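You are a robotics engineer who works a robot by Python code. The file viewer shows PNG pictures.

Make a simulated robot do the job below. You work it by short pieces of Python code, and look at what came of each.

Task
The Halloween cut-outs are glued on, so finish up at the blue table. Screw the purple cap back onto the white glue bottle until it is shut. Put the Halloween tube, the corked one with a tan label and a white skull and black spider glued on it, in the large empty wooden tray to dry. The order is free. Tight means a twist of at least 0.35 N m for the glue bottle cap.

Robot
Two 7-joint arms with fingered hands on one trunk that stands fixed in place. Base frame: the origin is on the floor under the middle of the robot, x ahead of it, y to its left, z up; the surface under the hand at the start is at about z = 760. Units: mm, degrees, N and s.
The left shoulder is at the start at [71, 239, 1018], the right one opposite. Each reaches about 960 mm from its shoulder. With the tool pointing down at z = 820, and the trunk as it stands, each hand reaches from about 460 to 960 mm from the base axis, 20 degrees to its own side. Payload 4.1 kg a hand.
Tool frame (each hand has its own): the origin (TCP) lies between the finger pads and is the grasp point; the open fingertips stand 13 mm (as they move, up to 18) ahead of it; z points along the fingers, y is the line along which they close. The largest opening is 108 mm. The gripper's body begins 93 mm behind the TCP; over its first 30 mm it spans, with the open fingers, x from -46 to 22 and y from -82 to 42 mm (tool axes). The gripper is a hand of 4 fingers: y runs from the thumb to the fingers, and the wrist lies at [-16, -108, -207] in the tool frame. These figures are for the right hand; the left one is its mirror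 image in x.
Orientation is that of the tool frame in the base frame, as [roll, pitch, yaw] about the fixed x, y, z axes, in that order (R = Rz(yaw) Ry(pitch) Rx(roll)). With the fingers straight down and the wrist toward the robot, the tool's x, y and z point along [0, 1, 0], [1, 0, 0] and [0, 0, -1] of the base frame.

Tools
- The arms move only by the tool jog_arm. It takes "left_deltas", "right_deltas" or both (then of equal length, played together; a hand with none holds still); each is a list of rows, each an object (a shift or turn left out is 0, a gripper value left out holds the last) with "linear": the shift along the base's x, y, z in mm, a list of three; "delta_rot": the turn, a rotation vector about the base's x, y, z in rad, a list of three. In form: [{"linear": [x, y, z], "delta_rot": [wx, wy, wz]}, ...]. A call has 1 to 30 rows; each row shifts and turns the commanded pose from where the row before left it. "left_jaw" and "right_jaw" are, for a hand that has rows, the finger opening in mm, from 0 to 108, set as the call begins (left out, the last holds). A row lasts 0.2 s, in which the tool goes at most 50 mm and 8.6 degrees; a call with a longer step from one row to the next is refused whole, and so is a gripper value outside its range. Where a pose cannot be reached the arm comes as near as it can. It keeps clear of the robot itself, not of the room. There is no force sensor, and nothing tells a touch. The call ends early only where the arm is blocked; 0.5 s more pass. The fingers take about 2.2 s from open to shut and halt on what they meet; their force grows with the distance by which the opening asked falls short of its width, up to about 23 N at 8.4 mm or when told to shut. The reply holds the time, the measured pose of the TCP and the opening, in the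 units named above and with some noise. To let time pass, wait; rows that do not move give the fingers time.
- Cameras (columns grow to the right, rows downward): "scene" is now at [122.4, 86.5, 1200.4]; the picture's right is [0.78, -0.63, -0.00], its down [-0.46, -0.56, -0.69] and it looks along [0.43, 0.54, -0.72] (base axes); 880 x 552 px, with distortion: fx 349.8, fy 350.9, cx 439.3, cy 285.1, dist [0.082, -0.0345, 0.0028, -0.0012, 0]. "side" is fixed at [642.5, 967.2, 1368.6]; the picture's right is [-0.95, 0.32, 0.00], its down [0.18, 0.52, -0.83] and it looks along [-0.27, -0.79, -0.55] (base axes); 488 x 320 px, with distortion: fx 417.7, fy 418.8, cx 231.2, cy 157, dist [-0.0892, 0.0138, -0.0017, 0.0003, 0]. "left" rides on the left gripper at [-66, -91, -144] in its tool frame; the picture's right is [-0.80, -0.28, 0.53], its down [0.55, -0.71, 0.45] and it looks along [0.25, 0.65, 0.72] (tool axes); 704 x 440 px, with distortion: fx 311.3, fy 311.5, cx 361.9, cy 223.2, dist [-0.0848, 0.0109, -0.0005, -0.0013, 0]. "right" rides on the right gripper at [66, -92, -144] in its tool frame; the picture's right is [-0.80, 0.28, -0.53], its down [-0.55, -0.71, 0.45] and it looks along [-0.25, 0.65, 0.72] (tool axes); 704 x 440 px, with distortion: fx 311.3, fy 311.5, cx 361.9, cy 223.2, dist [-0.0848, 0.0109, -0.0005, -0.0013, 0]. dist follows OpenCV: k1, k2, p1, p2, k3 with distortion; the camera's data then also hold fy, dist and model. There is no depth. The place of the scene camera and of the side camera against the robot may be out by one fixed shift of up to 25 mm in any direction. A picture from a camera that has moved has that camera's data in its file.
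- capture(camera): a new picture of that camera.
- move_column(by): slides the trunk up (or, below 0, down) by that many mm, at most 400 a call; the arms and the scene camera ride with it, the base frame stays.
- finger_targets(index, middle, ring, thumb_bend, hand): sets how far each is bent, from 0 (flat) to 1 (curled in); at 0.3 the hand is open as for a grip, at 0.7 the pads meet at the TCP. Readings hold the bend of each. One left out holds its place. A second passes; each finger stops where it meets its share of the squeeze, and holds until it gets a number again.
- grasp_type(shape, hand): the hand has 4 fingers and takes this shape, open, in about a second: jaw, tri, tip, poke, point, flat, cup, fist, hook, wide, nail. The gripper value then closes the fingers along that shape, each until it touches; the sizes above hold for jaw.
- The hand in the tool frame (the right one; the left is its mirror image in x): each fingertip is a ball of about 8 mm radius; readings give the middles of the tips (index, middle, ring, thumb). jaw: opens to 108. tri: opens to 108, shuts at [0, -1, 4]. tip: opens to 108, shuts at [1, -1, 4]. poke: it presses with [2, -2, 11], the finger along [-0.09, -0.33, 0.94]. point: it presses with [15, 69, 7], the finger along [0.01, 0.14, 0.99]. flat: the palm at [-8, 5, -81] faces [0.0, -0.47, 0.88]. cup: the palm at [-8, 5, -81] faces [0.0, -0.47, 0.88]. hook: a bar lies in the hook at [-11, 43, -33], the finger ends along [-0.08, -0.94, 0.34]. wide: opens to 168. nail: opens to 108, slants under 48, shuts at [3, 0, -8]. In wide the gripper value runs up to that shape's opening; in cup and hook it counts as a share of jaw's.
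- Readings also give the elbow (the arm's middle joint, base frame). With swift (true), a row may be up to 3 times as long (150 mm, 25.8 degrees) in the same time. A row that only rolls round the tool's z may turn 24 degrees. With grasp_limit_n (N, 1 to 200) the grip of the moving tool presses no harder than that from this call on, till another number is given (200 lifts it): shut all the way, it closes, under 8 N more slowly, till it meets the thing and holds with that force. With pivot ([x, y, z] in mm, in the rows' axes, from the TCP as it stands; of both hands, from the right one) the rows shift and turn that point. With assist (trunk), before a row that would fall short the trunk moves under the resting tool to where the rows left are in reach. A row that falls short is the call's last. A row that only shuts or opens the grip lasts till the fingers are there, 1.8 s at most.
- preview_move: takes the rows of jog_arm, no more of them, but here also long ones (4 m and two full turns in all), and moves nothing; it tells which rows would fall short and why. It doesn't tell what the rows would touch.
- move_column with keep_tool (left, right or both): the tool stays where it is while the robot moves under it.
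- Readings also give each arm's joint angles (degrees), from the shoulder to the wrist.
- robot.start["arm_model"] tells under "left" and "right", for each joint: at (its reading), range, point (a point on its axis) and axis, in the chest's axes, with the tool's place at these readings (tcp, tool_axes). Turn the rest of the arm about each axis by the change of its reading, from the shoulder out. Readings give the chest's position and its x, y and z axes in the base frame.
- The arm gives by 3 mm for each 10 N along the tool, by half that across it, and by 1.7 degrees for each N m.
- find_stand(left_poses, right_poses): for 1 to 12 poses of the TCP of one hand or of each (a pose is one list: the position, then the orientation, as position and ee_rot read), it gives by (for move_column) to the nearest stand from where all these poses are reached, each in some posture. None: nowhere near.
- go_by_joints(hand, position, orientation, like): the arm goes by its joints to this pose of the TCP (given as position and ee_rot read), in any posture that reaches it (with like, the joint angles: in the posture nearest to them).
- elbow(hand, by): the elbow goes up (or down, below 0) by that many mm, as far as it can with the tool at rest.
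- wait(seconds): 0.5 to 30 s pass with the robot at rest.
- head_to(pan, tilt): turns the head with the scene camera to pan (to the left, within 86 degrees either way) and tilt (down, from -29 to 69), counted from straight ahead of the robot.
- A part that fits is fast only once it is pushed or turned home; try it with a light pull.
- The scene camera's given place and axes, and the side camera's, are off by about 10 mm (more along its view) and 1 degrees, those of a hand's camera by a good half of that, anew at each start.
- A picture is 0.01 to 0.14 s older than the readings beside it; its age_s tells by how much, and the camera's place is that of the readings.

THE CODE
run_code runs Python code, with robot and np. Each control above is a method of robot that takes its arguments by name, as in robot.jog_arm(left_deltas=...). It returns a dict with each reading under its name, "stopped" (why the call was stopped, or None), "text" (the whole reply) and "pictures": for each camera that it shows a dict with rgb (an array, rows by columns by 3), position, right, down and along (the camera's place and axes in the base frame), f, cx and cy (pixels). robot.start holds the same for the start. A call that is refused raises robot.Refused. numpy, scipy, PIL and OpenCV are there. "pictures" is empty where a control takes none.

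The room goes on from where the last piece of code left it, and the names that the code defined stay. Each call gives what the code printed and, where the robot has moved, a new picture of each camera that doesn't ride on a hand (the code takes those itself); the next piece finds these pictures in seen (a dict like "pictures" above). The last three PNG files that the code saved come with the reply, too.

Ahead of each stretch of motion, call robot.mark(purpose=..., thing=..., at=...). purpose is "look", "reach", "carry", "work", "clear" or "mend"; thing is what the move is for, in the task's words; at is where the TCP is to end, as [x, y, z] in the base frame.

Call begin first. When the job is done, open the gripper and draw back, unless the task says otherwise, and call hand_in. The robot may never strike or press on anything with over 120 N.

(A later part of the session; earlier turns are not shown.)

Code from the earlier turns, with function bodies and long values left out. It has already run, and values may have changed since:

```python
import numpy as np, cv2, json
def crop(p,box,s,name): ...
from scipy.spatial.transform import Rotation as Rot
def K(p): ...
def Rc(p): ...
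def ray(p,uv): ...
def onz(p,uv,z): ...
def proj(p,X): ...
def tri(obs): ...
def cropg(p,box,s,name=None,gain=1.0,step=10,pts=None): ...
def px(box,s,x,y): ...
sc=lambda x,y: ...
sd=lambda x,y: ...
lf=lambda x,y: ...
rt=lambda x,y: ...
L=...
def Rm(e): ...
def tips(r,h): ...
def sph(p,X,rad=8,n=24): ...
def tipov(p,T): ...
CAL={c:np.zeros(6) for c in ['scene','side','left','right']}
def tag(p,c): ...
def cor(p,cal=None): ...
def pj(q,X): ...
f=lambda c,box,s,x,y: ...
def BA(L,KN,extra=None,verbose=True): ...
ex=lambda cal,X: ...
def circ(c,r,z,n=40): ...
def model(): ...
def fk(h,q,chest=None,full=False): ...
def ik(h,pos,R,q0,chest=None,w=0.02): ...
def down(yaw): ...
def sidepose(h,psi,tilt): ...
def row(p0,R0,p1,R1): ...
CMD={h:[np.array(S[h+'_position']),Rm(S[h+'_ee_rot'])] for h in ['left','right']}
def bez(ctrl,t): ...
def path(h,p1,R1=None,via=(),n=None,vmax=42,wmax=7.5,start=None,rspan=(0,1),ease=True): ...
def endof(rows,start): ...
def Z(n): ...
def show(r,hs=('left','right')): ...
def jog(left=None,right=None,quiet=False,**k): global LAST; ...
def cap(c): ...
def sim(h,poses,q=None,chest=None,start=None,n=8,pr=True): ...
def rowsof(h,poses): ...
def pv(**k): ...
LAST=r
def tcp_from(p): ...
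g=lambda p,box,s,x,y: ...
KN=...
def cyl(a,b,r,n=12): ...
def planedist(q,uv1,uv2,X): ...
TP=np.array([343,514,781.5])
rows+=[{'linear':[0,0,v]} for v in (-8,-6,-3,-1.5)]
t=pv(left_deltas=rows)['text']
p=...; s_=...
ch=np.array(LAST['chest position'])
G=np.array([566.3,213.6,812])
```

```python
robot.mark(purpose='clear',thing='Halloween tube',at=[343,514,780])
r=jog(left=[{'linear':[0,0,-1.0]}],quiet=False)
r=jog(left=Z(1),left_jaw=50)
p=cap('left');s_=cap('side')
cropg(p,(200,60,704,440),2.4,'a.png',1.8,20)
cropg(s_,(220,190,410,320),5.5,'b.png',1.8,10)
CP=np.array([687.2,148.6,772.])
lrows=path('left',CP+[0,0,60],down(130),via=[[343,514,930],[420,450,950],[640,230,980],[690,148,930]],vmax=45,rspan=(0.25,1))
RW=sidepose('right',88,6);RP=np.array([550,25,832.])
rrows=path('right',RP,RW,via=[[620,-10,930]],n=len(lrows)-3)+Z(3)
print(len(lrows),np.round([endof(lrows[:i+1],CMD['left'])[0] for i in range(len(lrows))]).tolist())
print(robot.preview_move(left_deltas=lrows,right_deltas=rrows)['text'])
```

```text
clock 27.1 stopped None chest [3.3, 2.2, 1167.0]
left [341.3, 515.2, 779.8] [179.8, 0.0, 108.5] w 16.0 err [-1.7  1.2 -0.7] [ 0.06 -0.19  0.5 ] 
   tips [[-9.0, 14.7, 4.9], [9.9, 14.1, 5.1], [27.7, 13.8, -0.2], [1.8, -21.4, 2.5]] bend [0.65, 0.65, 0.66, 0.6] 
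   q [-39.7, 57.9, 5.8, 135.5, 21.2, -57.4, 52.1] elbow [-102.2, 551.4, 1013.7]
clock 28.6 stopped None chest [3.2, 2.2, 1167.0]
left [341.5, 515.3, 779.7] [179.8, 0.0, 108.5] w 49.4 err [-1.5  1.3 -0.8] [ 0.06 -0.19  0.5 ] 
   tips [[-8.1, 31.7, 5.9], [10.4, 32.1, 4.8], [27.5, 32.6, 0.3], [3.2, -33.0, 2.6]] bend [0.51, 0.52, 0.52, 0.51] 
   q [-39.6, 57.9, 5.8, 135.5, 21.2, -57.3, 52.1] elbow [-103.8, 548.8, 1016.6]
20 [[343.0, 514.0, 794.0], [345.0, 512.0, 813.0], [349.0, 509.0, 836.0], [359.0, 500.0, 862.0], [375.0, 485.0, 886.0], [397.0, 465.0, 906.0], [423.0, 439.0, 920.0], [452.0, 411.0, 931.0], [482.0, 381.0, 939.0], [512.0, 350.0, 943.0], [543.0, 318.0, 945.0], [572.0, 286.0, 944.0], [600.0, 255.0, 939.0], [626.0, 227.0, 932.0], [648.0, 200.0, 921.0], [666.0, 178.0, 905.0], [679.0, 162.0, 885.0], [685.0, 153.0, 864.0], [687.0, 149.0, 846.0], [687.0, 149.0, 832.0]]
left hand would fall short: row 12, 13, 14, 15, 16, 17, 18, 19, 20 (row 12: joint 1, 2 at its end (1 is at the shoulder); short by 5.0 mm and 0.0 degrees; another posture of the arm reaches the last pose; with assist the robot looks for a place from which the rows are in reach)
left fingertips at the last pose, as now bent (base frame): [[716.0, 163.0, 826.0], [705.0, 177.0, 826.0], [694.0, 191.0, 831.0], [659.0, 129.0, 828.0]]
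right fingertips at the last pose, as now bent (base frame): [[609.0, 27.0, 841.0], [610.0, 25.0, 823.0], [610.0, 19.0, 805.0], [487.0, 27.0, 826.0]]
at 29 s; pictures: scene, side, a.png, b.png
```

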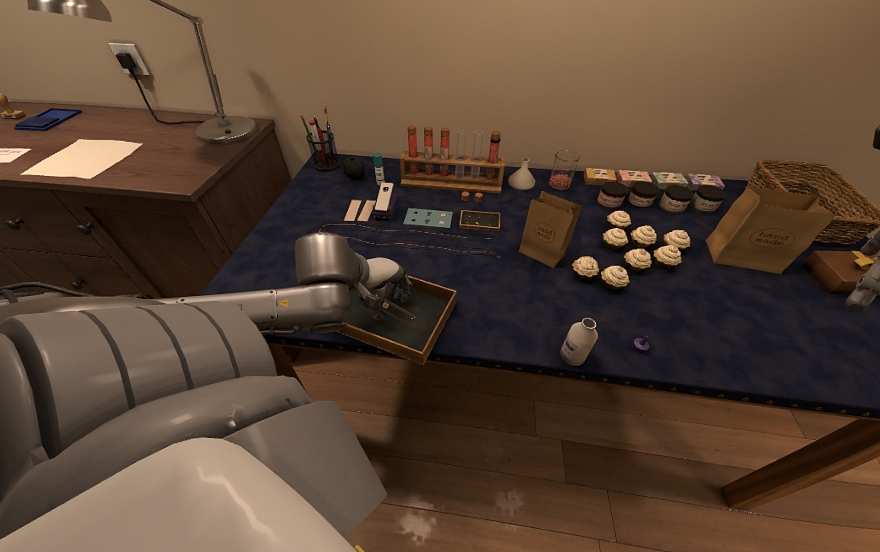

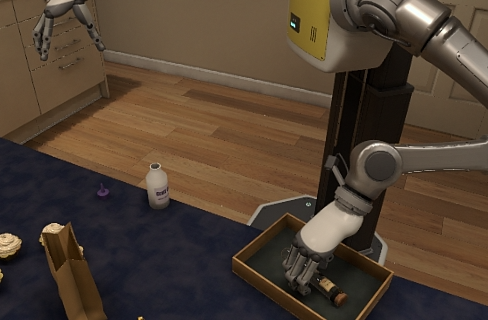

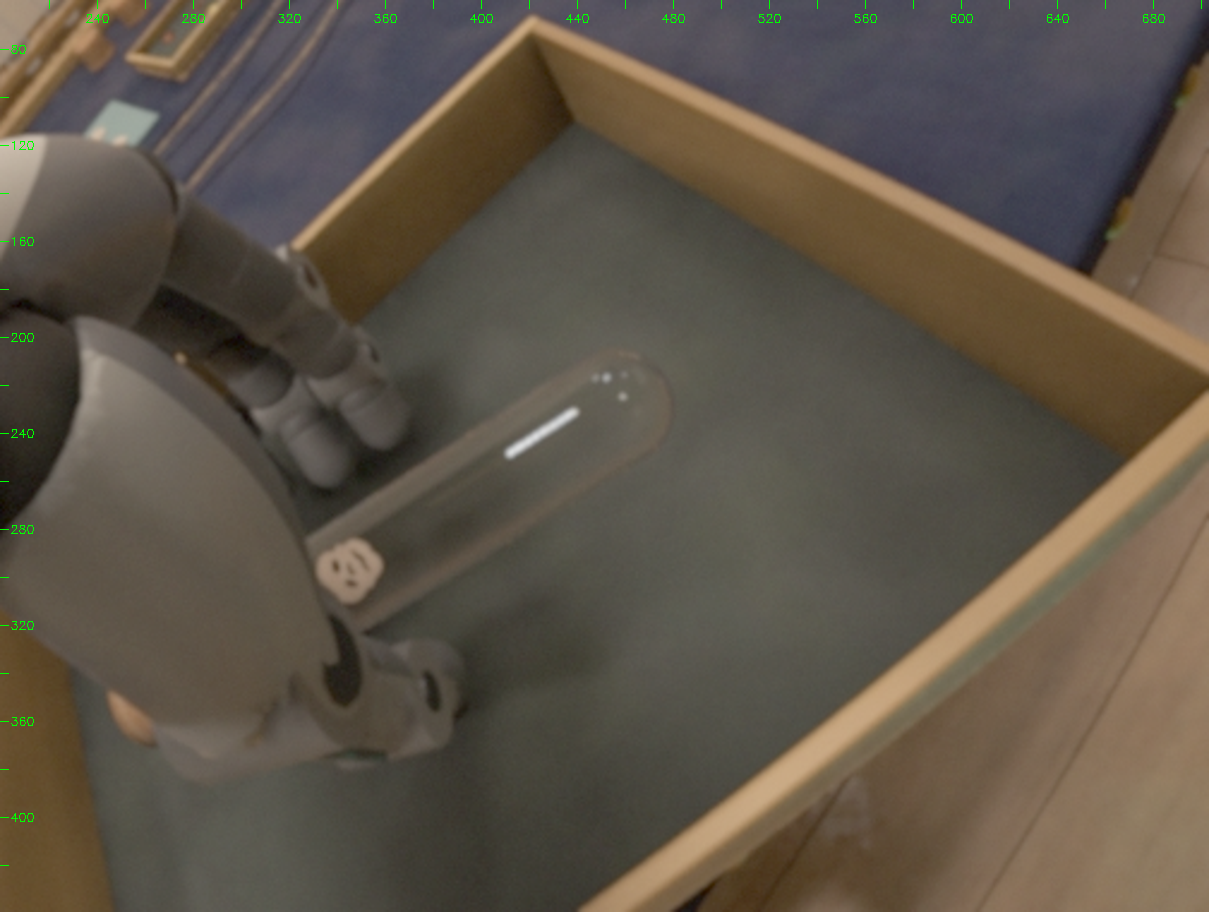

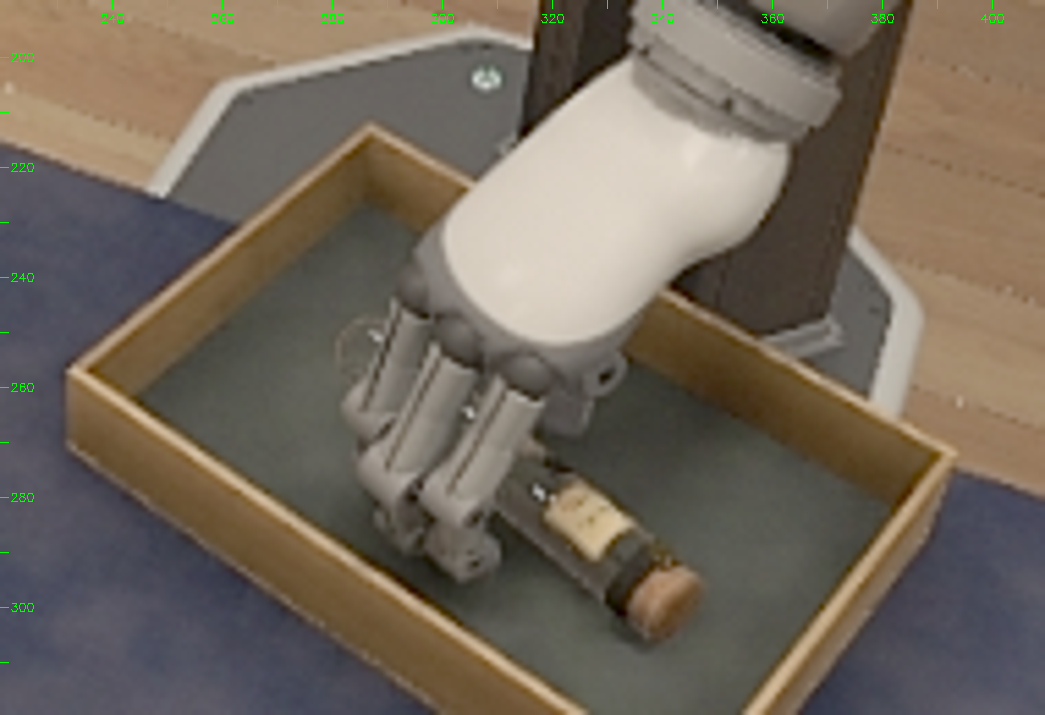

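```python
def trace(h,rows): return np.round([endof(rows[:i+1],CMD[h])[0] for i in range(len(rows))]).tolist()
for via,rs,yw in [([[343,514,880],[440,470,850],[690,330,890],[690,160,900]],(0.5,1),130),([[343,514,890],[420,480,850],[700,340,900],[690,160,900]],(0.5,1),120)]:
    lrows=path('left',CP+[0,0,60],down(yw),via=via,vmax=45,rspan=rs)
    rrows=path('right',RP,RW,via=[[620,-10,930]],n=len(lrows)-3)+Z(3)
    print(len(lrows),trace('left',lrows))
    e=endof(lrows,CMD['left'])
    print(robot.preview_move(left_deltas=lrows,right_deltas=rrows)['text'])
    B=np.array([566.3,213.6,880])
    pv(left_deltas=lrows+[{'linear':[0,0,-60]},{'linear':[0,0,120]},row(e[0]+[0,0,60],e[1],B,e[1]),{'delta_rot':[0,0,-np.radians(100)]},{'delta_rot':[0,0,-np.radians(100)]},{'delta_rot':[0,0,np.radians(100)]},{'delta_rot':[0,0,np.radians(100)]}])
```

```text
18 [[344.0, 514.0, 795.0], [350.0, 511.0, 813.0], [365.0, 503.0, 831.0], [388.0, 490.0, 844.0], [417.0, 473.0, 853.0], [448.0, 453.0, 859.0], [482.0, 429.0, 865.0], [515.0, 403.0, 869.0], [548.0, 374.0, 872.0], [580.0, 344.0, 875.0], [609.0, 312.0, 877.0], [634.0, 280.0, 878.0], [655.0, 248.0, 877.0], [670.0, 218.0, 874.0], [681.0, 190.0, 868.0], [686.0, 168.0, 858.0], [688.0, 154.0, 845.0], [687.0, 149.0, 832.0]]
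every row is in reach
left fingertips at the last pose, as now bent (base frame): [[716.0, 163.0, 826.0], [705.0, 177.0, 826.0], [694.0, 191.0, 831.0], [659.0, 129.0, 828.0]]
right fingertips at the last pose, as now bent (base frame): [[610.0, 27.0, 841.0], [611.0, 25.0, 823.0], [610.0, 19.0, 805.0], [488.0, 28.0, 826.0]]
every row is in reach
18 [[344.0, 514.0, 795.0], [348.0, 512.0, 814.0], [361.0, 505.0, 834.0], [385.0, 493.0, 849.0], [414.0, 476.0, 858.0], [446.0, 456.0, 865.0], [480.0, 433.0, 870.0], [515.0, 406.0, 874.0], [549.0, 378.0, 877.0], [581.0, 347.0, 880.0], [610.0, 315.0, 882.0], [636.0, 282.0, 882.0], [657.0, 250.0, 880.0], [672.0, 219.0, 876.0], [682.0, 191.0, 869.0], [687.0, 168.0, 859.0], [688.0, 154.0, 845.0], [687.0, 149.0, 832.0]]
every row is in reach
left fingertips at the last pose, as now bent (base frame): [[718.0, 157.0, 826.0], [709.0, 173.0, 826.0], [701.0, 189.0, 831.0], [656.0, 134.0, 828.0]]
right fingertips at the last pose, as now bent (base frame): [[610.0, 27.0, 841.0], [611.0, 25.0, 823.0], [610.0, 19.0, 805.0], [488.0, 28.0, 826.0]]
every row is in reach
at 29 s; pictures: scene, side
```

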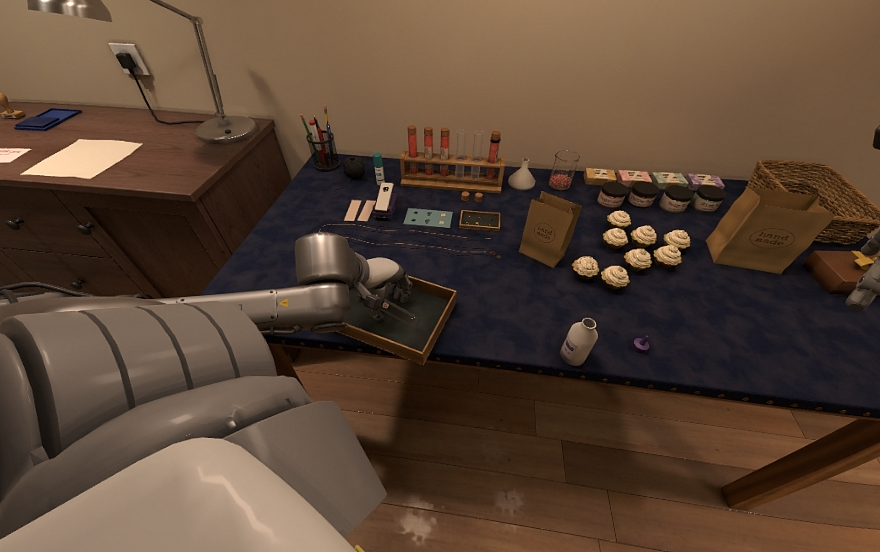

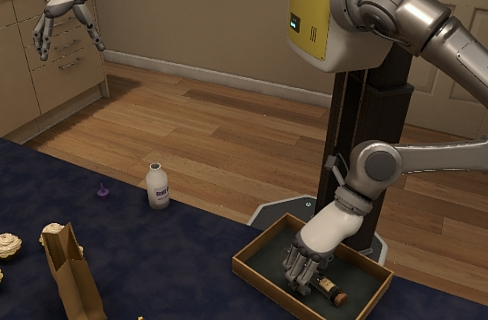

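```python
lrows=path('left',CP+[0,0,60],down(130),via=[[343,514,886],[430,475,850],[695,335,895],[690,160,900]],vmax=45,rspan=(0.5,1))
rrows=path('right',RP,RW,via=[[620,-10,930]],n=len(lrows)-3)+Z(3)
t=robot.preview_move(left_deltas=lrows,right_deltas=rrows)['text'];print(t)
if t.startswith('every row'):
    robot.mark(purpose='reach',thing='purple cap',at=[687,149,773])
    r=jog(left=lrows,right=rrows)
    PA={c:cap(c) for c in ['left','right','scene','side']};RA=r
    cropg(PA['left'],(0,0,704,440),1.7,'a.png',1.6,20,pts=pj(cor(PA['left']),model()))
    cropg(PA['right'],(0,0,704,440),1.7,'b.png',1.6,20,pts=pj(cor(PA['right']),model()))
```

```text
every row is in reach
left fingertips at the last pose, as now bent (base frame): [[716.0, 163.0, 826.0], [705.0, 177.0, 827.0], [694.0, 191.0, 832.0], [659.0, 129.0, 828.0]]
right fingertips at the last pose, as now bent (base frame): [[610.0, 27.0, 841.0], [611.0, 25.0, 823.0], [610.0, 19.0, 805.0], [488.0, 28.0, 826.0]]
clock 33.4 stopped None chest [3.8, 0.2, 1169.9]
left [686.9, 149.2, 831.9] [-179.9, -0.2, 130.1] w 48.7 err [-0.3  0.6 -0.1] [0.09 0.21 0.1 ] 
   tips [[-8.3, 32.9, 5.0], [10.4, 32.1, 4.8], [27.5, 32.6, 0.3], [2.6, -33.5, 3.3]] bend [0.51, 0.52, 0.51, 0.52] 
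   q [46.2, 24.5, -48.6, 95.7, 13.6, -108.3, 91.3] elbow [372.8, 334.6, 944.0]
right [550.0, 24.3, 832.3] [-178.3, -83.9, 86.2] w 107.8 err [ 0.  -0.7  0.3] [-0.09  0.18 -0.11] 
   tips [[9.3, 61.4, 3.9], [-10.2, 61.4, 4.0], [-27.8, 62.1, 0.5], [-7.2, -61.5, 2.2]] bend [0.3, 0.3, 0.3, 0.3] 
   q [25.9, 40.6, -50.3, 99.6, -147.9, -0.4, -80.2] elbow [253.2, -455.4, 908.4]
at 33 s; pictures: scene, side, a.png, b.png
```

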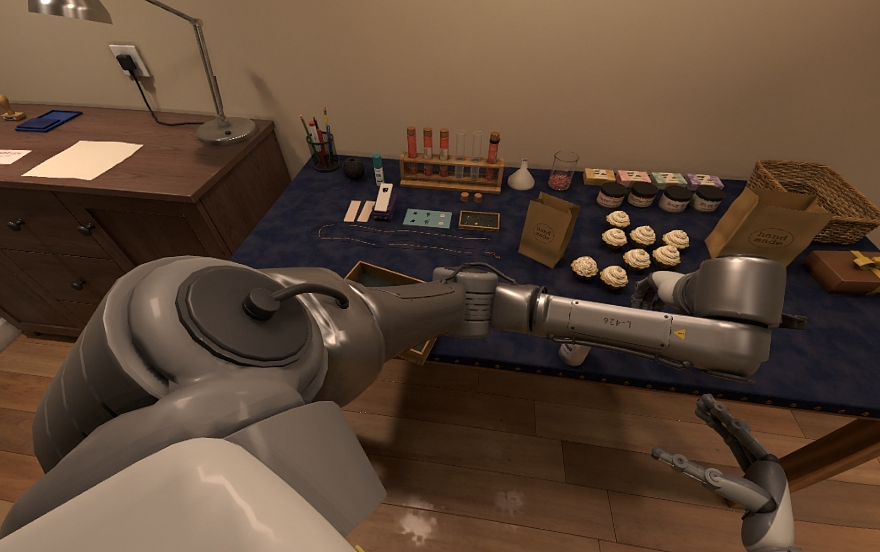

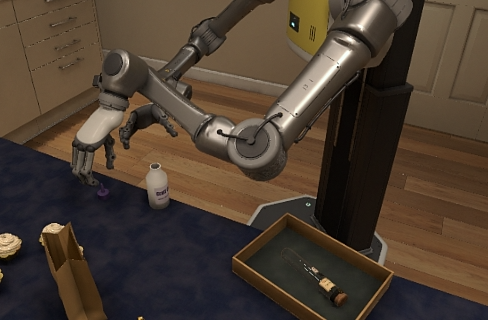

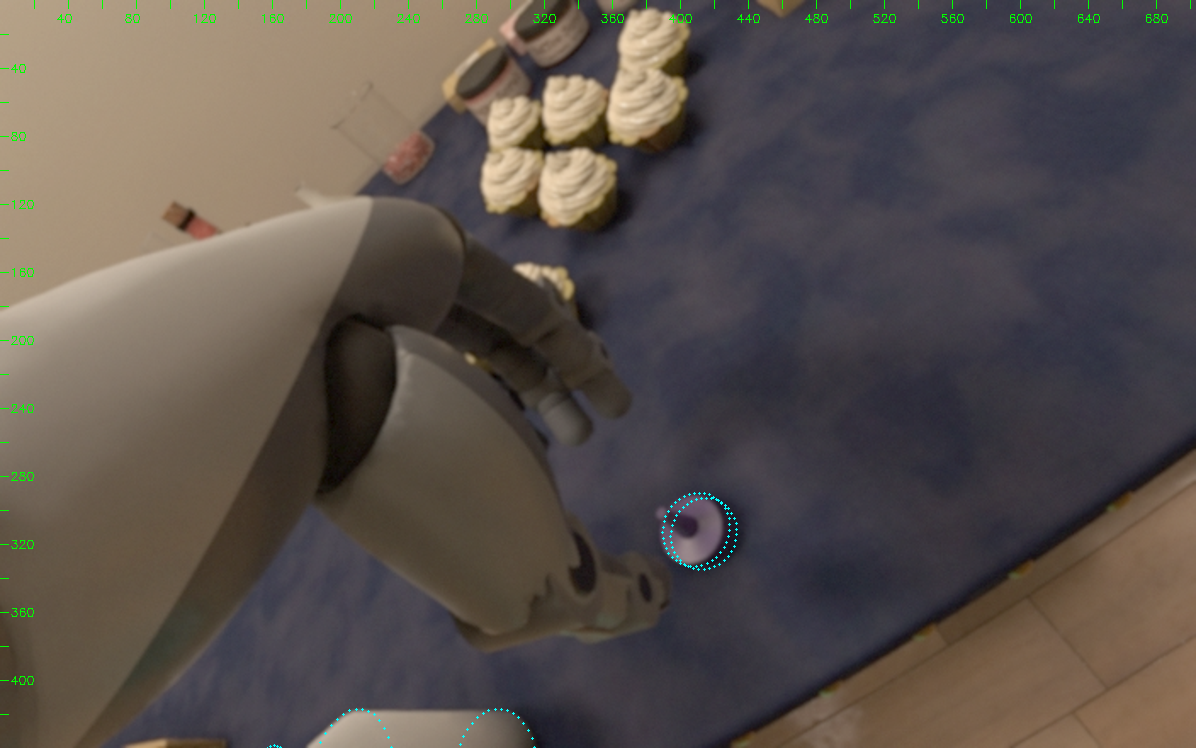

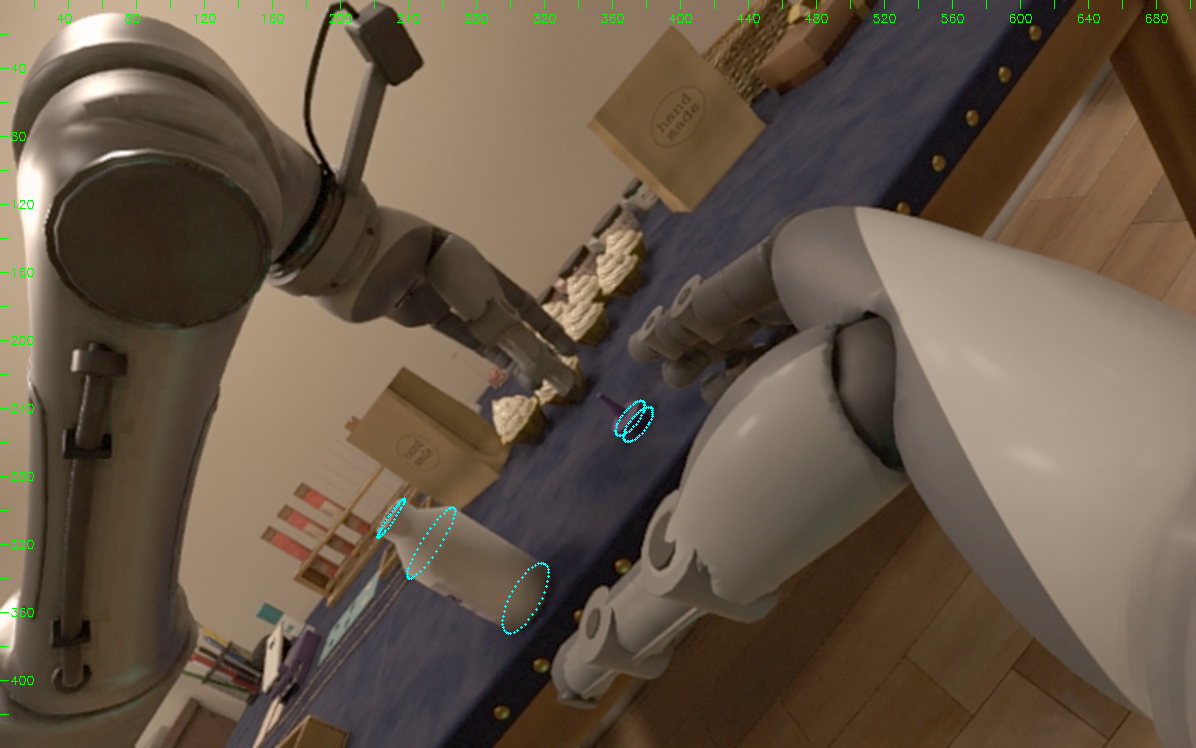

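```python
def avg(c,n=4):
    ps=[cap(c) for _ in range(n)];q=dict(ps[0]);q['rgb']=np.mean([np.asarray(x['rgb'],float) for x in ps],0);return q
PA={c:avg(c) for c in ['left','right']}
cropg(PA['left'],(375,280,445,345),14,'a.png',1.9,5)
cropg(PA['right'],(340,220,400,270),16,'b.png',2.2,5)
cropg(PA['right'],(205,280,335,385),8,'c.png',1.6,10)
```

```text
at 33 s; pictures: a.png, b.png, c.png
```

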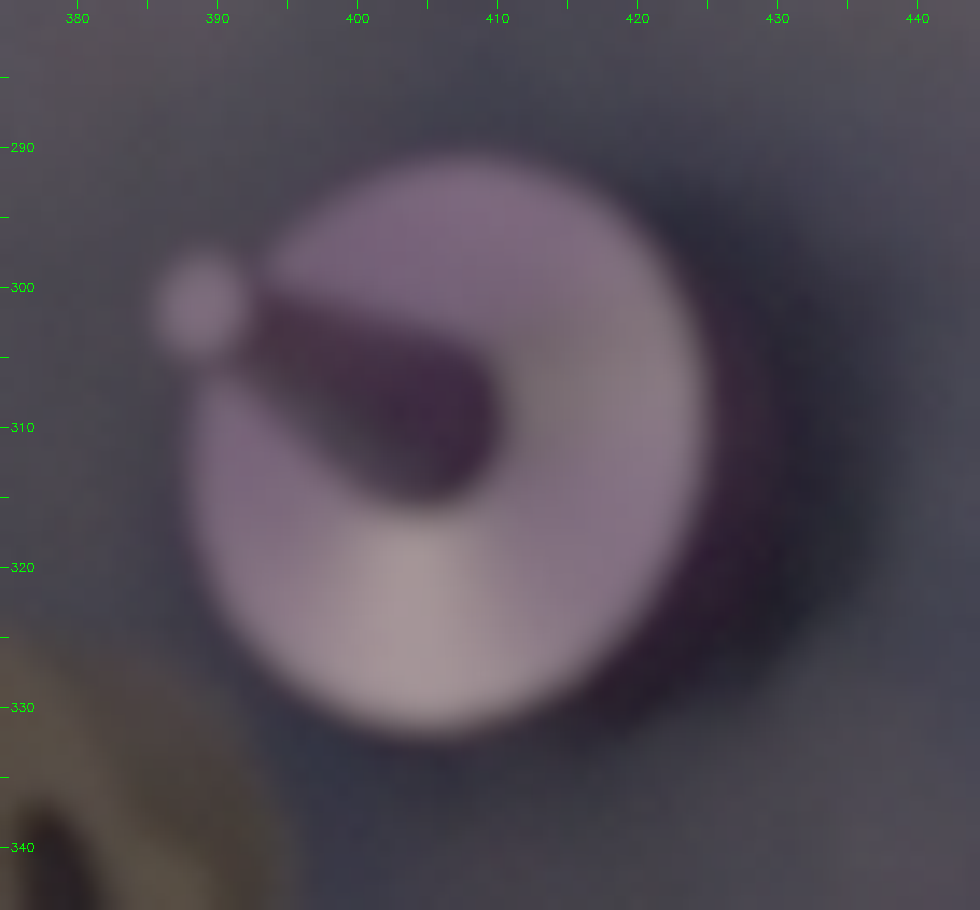

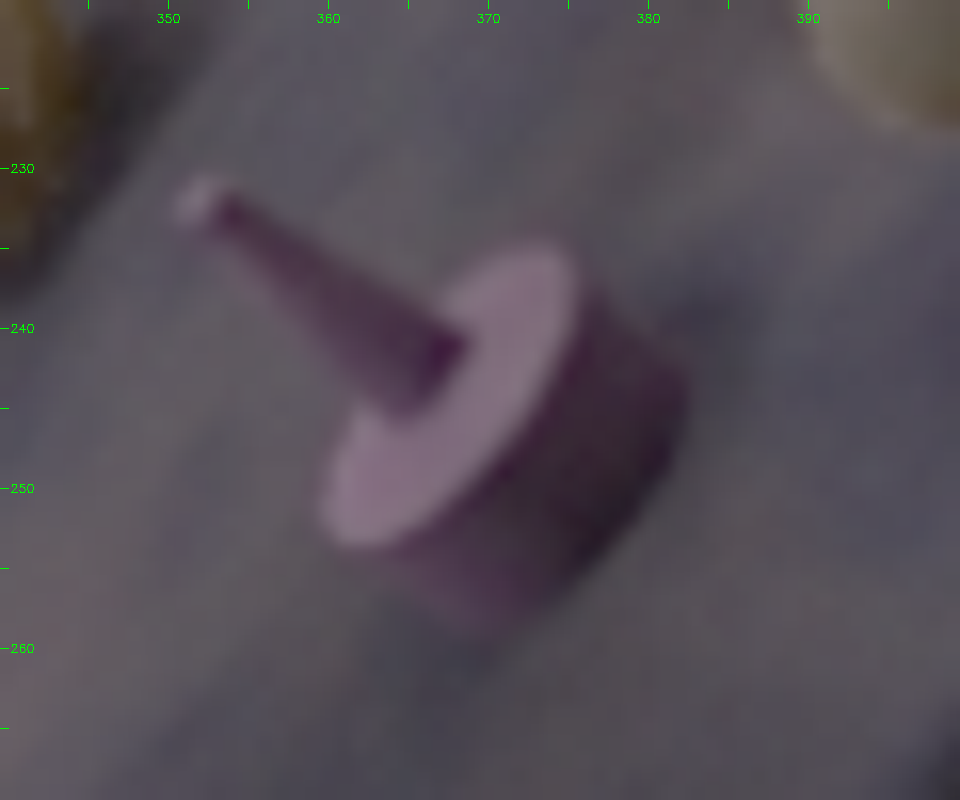

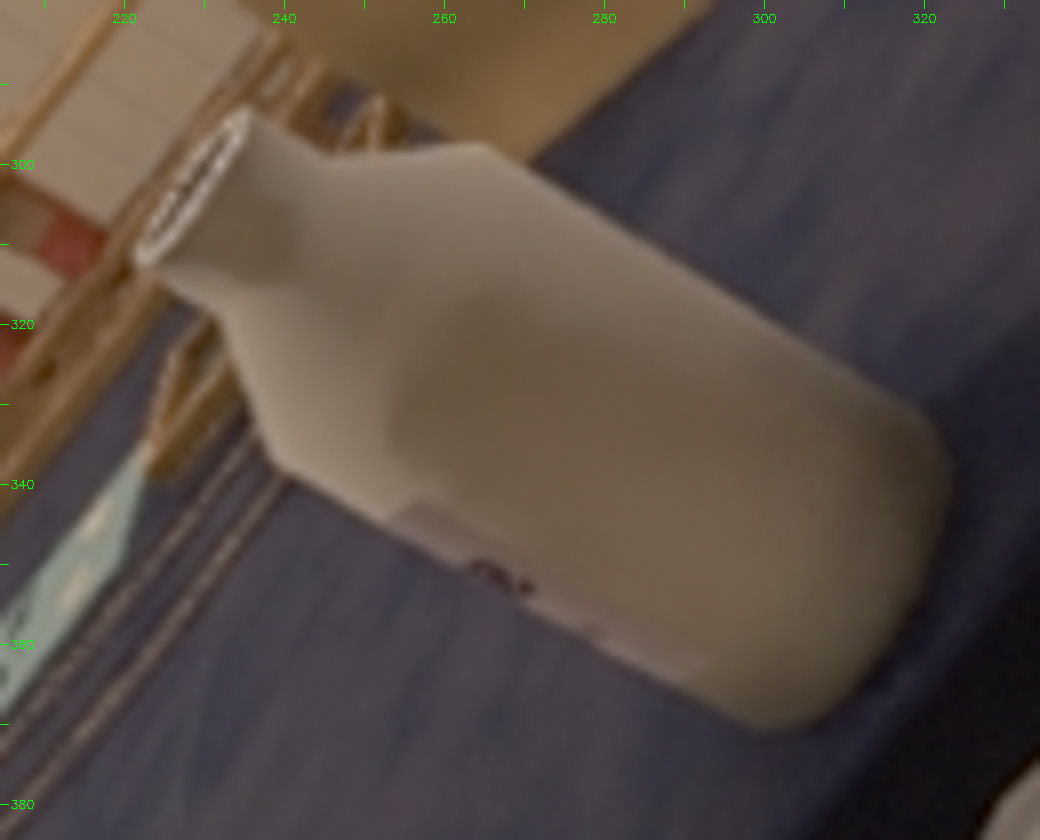

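```python
L['captip']+=[g(PA['left'],(375,280),14,203,308),g(PA['right'],(340,220),16,197,204)]
L['captop']+=[g(PA['left'],(375,280),14,449,448),g(PA['right'],(340,220),16,447,397)]
L['mouth']+=[g(PA['right'],(205,280),8,194,187)]
L2={k:v for k,v in L.items() if k not in ('tubeend','cork')}
cal,X=BA(L2,KN,ex); CAL.update(cal)
m=X['mouth'];cp=X['captop'];zt=760.3
def capm(c,zr,r=14.3,hs=11.3): return np.vstack([circ(c,r,zr),circ(c,r,zr-hs),circ(c,2.3,zr+25.5,12),circ(c,4.8,zr+2.5,16)])
def botm(m): return np.vstack([circ(m,12.3,m[2]),circ(m,12.3,m[2]-11),circ(m,23.5,m[2]-28),circ(m,23.5,zt+3)])
def model(): return np.vstack([capm(cp,cp[2]),botm(m)])
cropg(PA['left'],(375,280,445,345),14,'a.png',1.9,5,pts=pj(cor(PA['left']),model()))
cropg(PA['right'],(340,220,400,270),16,'b.png',2.2,5,pts=pj(cor(PA['right']),model()))
cropg(PA['right'],(205,280,335,385),8,'c.png',1.6,10,pts=pj(cor(PA['right']),model()))
```

```text
scene [10.04 -1.26 -2.71  0.49  0.39  1.45]
side [ -1.14 -10.25   4.39   0.06   0.3    0.74]
left [-2.61 -0.15  9.52  0.23 -0.49  0.11]
right [-2.47  1.57 -1.7   0.02  0.12  0.45]
captip [686.5 148.1 798.5] +- [0.6 0.6 0.7] [[-0.1, -0.5], [-0.0, 0.1], [-0.1, -0.3], [-0.3, -0.0], [0.3, 1.1], [0.2, 0.0], [0.2, -0.5], [0.1, -0.5]]
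captop [686.2 147.9 773.3] +- [0.6 0.7 0.8] [[-0.4, 0.2], [0.1, 0.0], [0.1, -0.0], [0.0, 0.3], [-0.2, -0.0], [-0.2, -0.7], [0.2, -0.1]]
mouth [565.7 212.9 865.4] +- [0.7 0.8 0.6] [[0.2, -0.5], [-0.1, -0.1], [0.2, 0.4], [0.1, -0.2], [0.1, 0.1]]
skull [677.8 307.2 784.8] +- [0.7 0.7 0.9] [[0.1, 0.0], [-0.2, 0.0], [-0.3, -0.3], [0.1, 0.0], [0.1, 0.1], [-0.3, -0.2], [0.1, 0.1]]
trayNR [322.4 370.1 800. ] +- [0.7 0.7 1. ] [[-0.2, 1.2], [-0.1, -0.1], [2.2, 0.7], [-0.6, -0.7]]
trayFR [468.8 452.1 800.1] +- [0.9 0.7 0.9] [[0.1, 0.0], [0.2, -0.4], [-0.8, -1.5], [0.2, 0.7]]
trayNL [207.1 577.  800.1] +- [1.4 1.6 1. ] [[0.1, 0.0], [0.1, -0.0]]
trayFRb [469.5 452.3 762.7] +- [1.  1.  1.4] [[-0.5, 0.4], [-0.1, -0.3]]
bead [653.3 522.6 760.4] +- [0.9 0.9 1.1] [[-0.1, -0.1], [-0.7, 0.0], [0.1, 0.3], [0.8, 0.6]]
[[-0.3, 0.6], [0.2, -0.5], [0.5, -0.2], [0.4, -1.1], [-0.0, -0.2], [0.7, 0.3], [0.4, 0.2], [0.9, 0.6], [1.4, 0.8], [-0.3, -1.8], [-0.9, 1.2], [-2.0, -1.3], [-0.7, 0.5], [-0.4, 0.4], [-1.1, 1.5], [-0.3, -0.9], [0.1, 2.4], [-1.2, 1.0], [-0.8, 0.5]]
at 33 s; pictures: a.png, b.png, c.png
```

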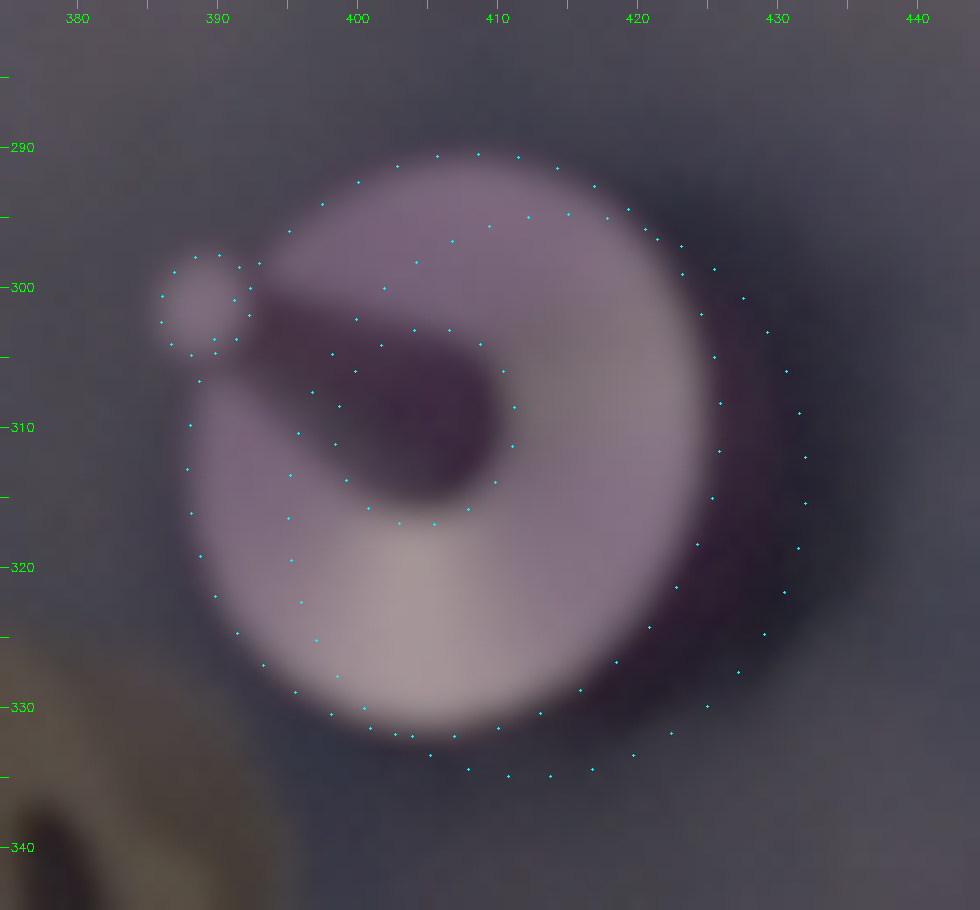

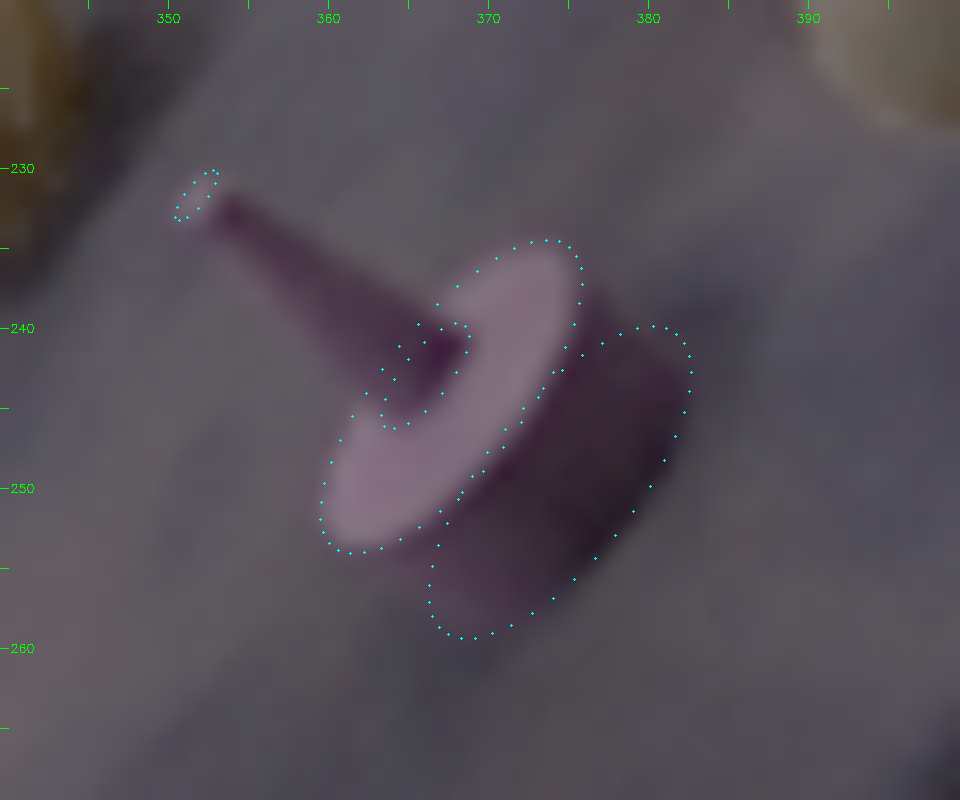

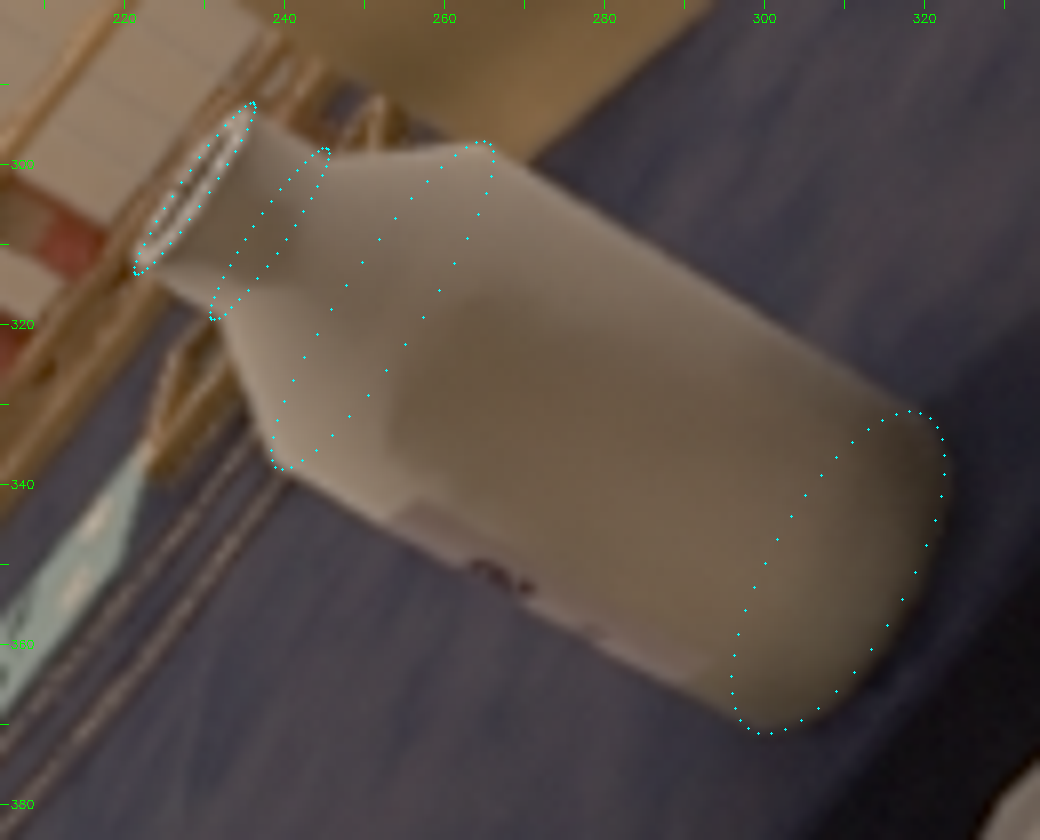

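```python
robot.mark(purpose='reach',thing='purple cap',at=[686.3,148,773])
r=robot.grasp_type(shape='tri',hand='left');LAST=r;show(r,['left'])
r=jog(left=path('left',[686.3,148,790],None,n=5),left_jaw=44)
PB={c:avg(c) for c in ['left','right']};RB=r;print(tcp_from(PB['left'])[0])
ov=lambda p,r,h='left':np.vstack([sph(cor(p),x,7) for x in tips(r,h)])
cropg(PB['left'],(280,180,470,390),5,'a.png',1.9,10,pts=np.vstack([pj(cor(PB['left']),model()),ov(PB['left'],r)]))
cropg(PB['right'],(290,170,420,290),8,'b.png',2.0,10,pts=np.vstack([pj(cor(PB['right']),model()),ov(PB['right'],r)]))
```

```text
clock 34.3 stopped None chest [3.7, 0.1, 1169.9]
left [686.9, 149.1, 832.0] [180.0, -0.2, 130.1] w 104.6 err [-0.3  0.5  0. ] [0.15 0.13 0.1 ] 
   tips [[-10.1, 60.5, 4.4], [10.0, 60.9, 4.9], [27.2, -8.8, -55.3], [7.2, -60.8, 1.7]] bend [0.31, 0.3, 0.92, 0.31] 
   q [46.2, 24.5, -48.6, 95.7, 13.6, -108.3, 91.3] elbow [372.8, 334.6, 944.0]
clock 35.8 stopped None chest [3.7, 0.1, 1169.9]
left [686.2, 146.0, 789.4] [180.0, -0.2, 130.1] w 44.2 err [-0.1 -2.  -0.6] [0.15 0.13 0.1 ] 
   tips [[-8.6, 28.6, 4.9], [10.0, 29.4, 3.9], [27.1, -7.3, -60.5], [2.4, -31.3, 2.9]] bend [0.54, 0.54, 0.95, 0.52] 
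   q [43.5, 23.4, -50.6, 92.1, 11.0, -103.5, 92.5] elbow [363.3, 333.6, 929.0]
[687.54985799 146.80402007 787.80880169]
at 36 s; pictures: scene, side, a.png, b.png
```

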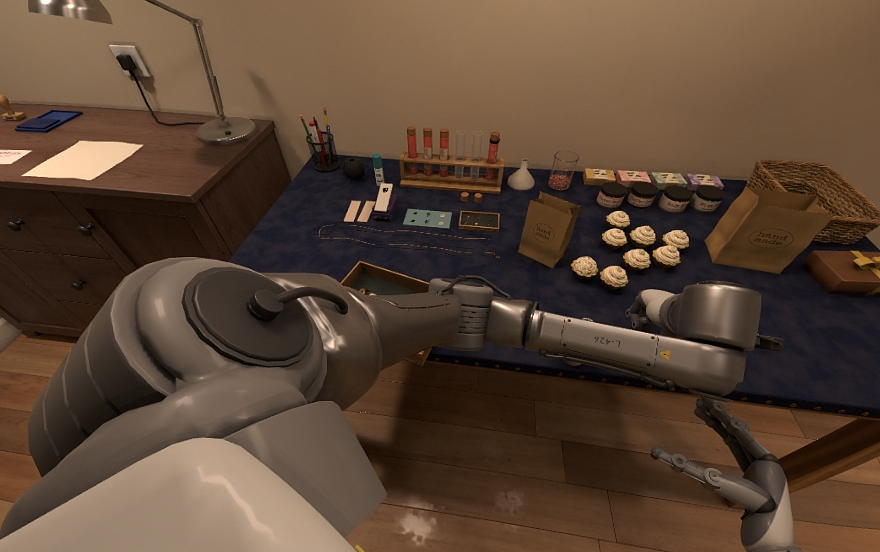

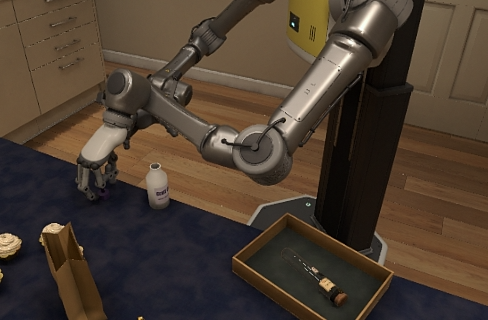

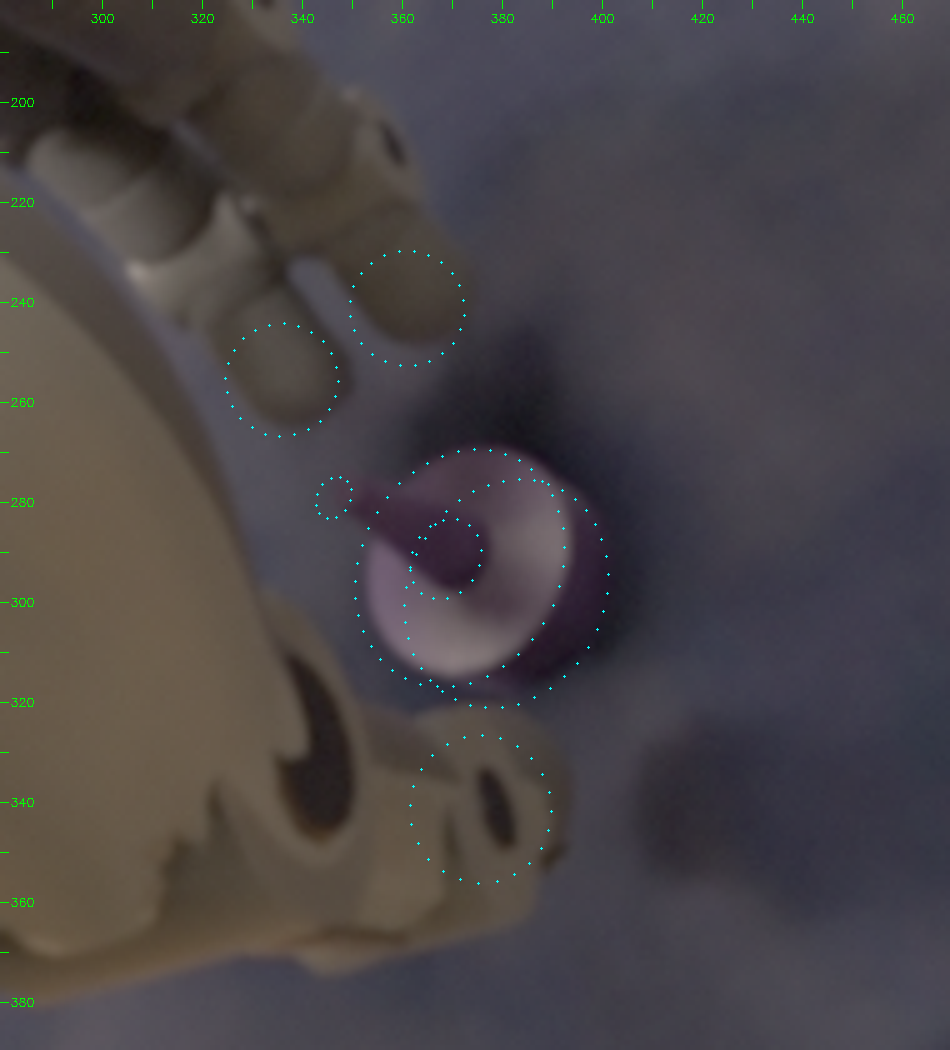

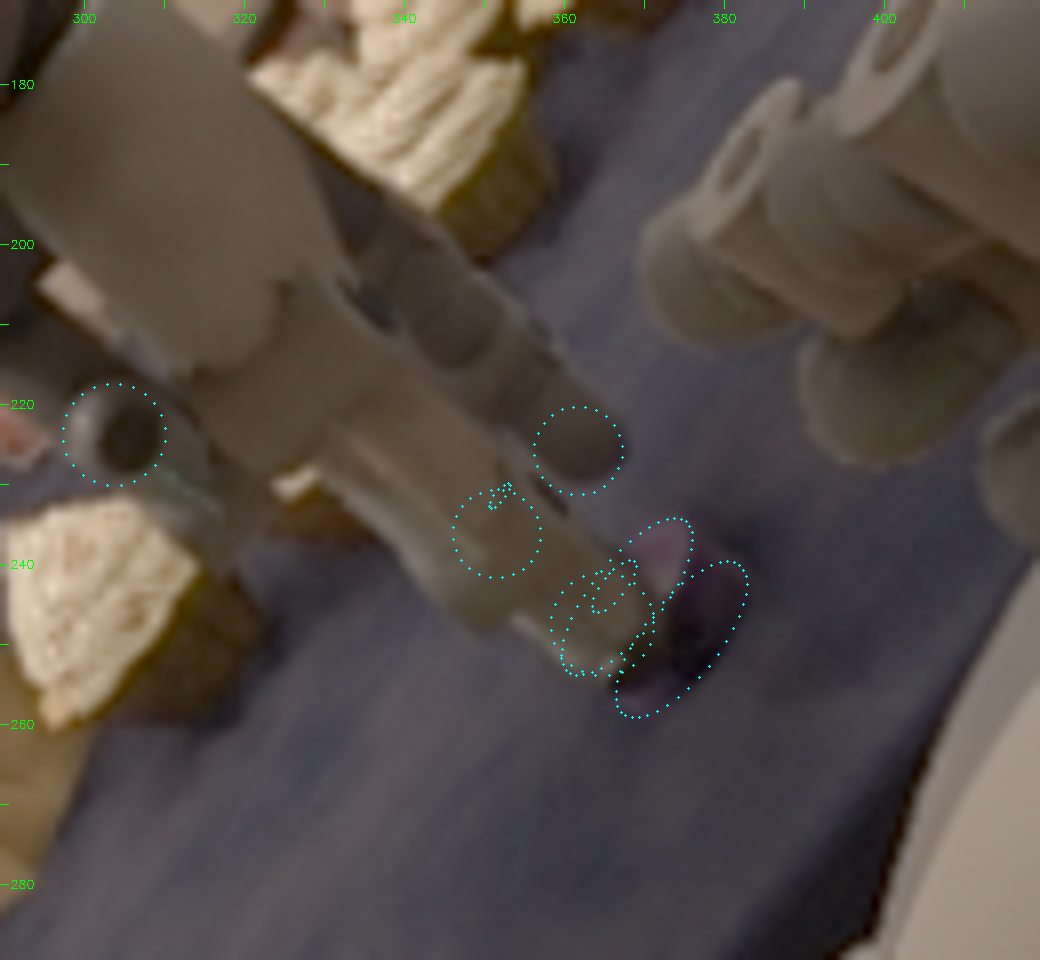

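```python
Rg=CMD['left'][1]@Rot.from_euler('x',-2,degrees=True).as_matrix()
r=jog(left=path('left',CMD['left'][0]+[1.0,1.8,-16.2],Rg,n=4))
print(tips(r,'left').round(1))
p=cap('left');print(tcp_from(p)[0])
if r['left_position'][2]<774:
    r=jog(left=Z(1),left_jaw=0,grasp_limit_n=12);print(tips(r,'left').round(1))
PC={c:avg(c) for c in ['left','right']};RC=r;print(tcp_from(PC['left'])[0])
cropg(PC['left'],(280,180,470,390),5,'a.png',1.9,10,pts=np.vstack([pj(cor(PC['left']),model()),ov(PC['left'],r)]))
cropg(PC['right'],(310,190,420,290),9,'b.png',2.0,10,pts=np.vstack([pj(cor(PC['right']),model()),ov(PC['right'],r)]))
```

```text
clock 36.9 stopped None chest [3.4, 0.1, 1170.0]
left [688.0, 149.8, 774.3] [178.0, -0.4, 130.1] w 42.1 err [0.7 0.  0.5] [0.31 0.26 0.1 ] 
   tips [[-9.8, 29.2, 5.6], [9.1, 29.4, 5.4], [27.8, -7.0, -59.8], [1.6, -30.1, 2.6]] bend [0.54, 0.54, 0.95, 0.54] 
   q [42.7, 23.1, -52.2, 90.6, 8.5, -101.5, 93.4] elbow [358.6, 330.2, 921.2]
[[716.8 161.3 769.7]
 [704.7 175.8 770. ]
 [663.4 164.9 834. ]
 [664.  131.7 770.7]]
[688.64782456 151.60968368 772.99491576]
[688.64782456 151.60968368 772.99491576]
at 37 s; pictures: scene, side, a.png, b.png
```

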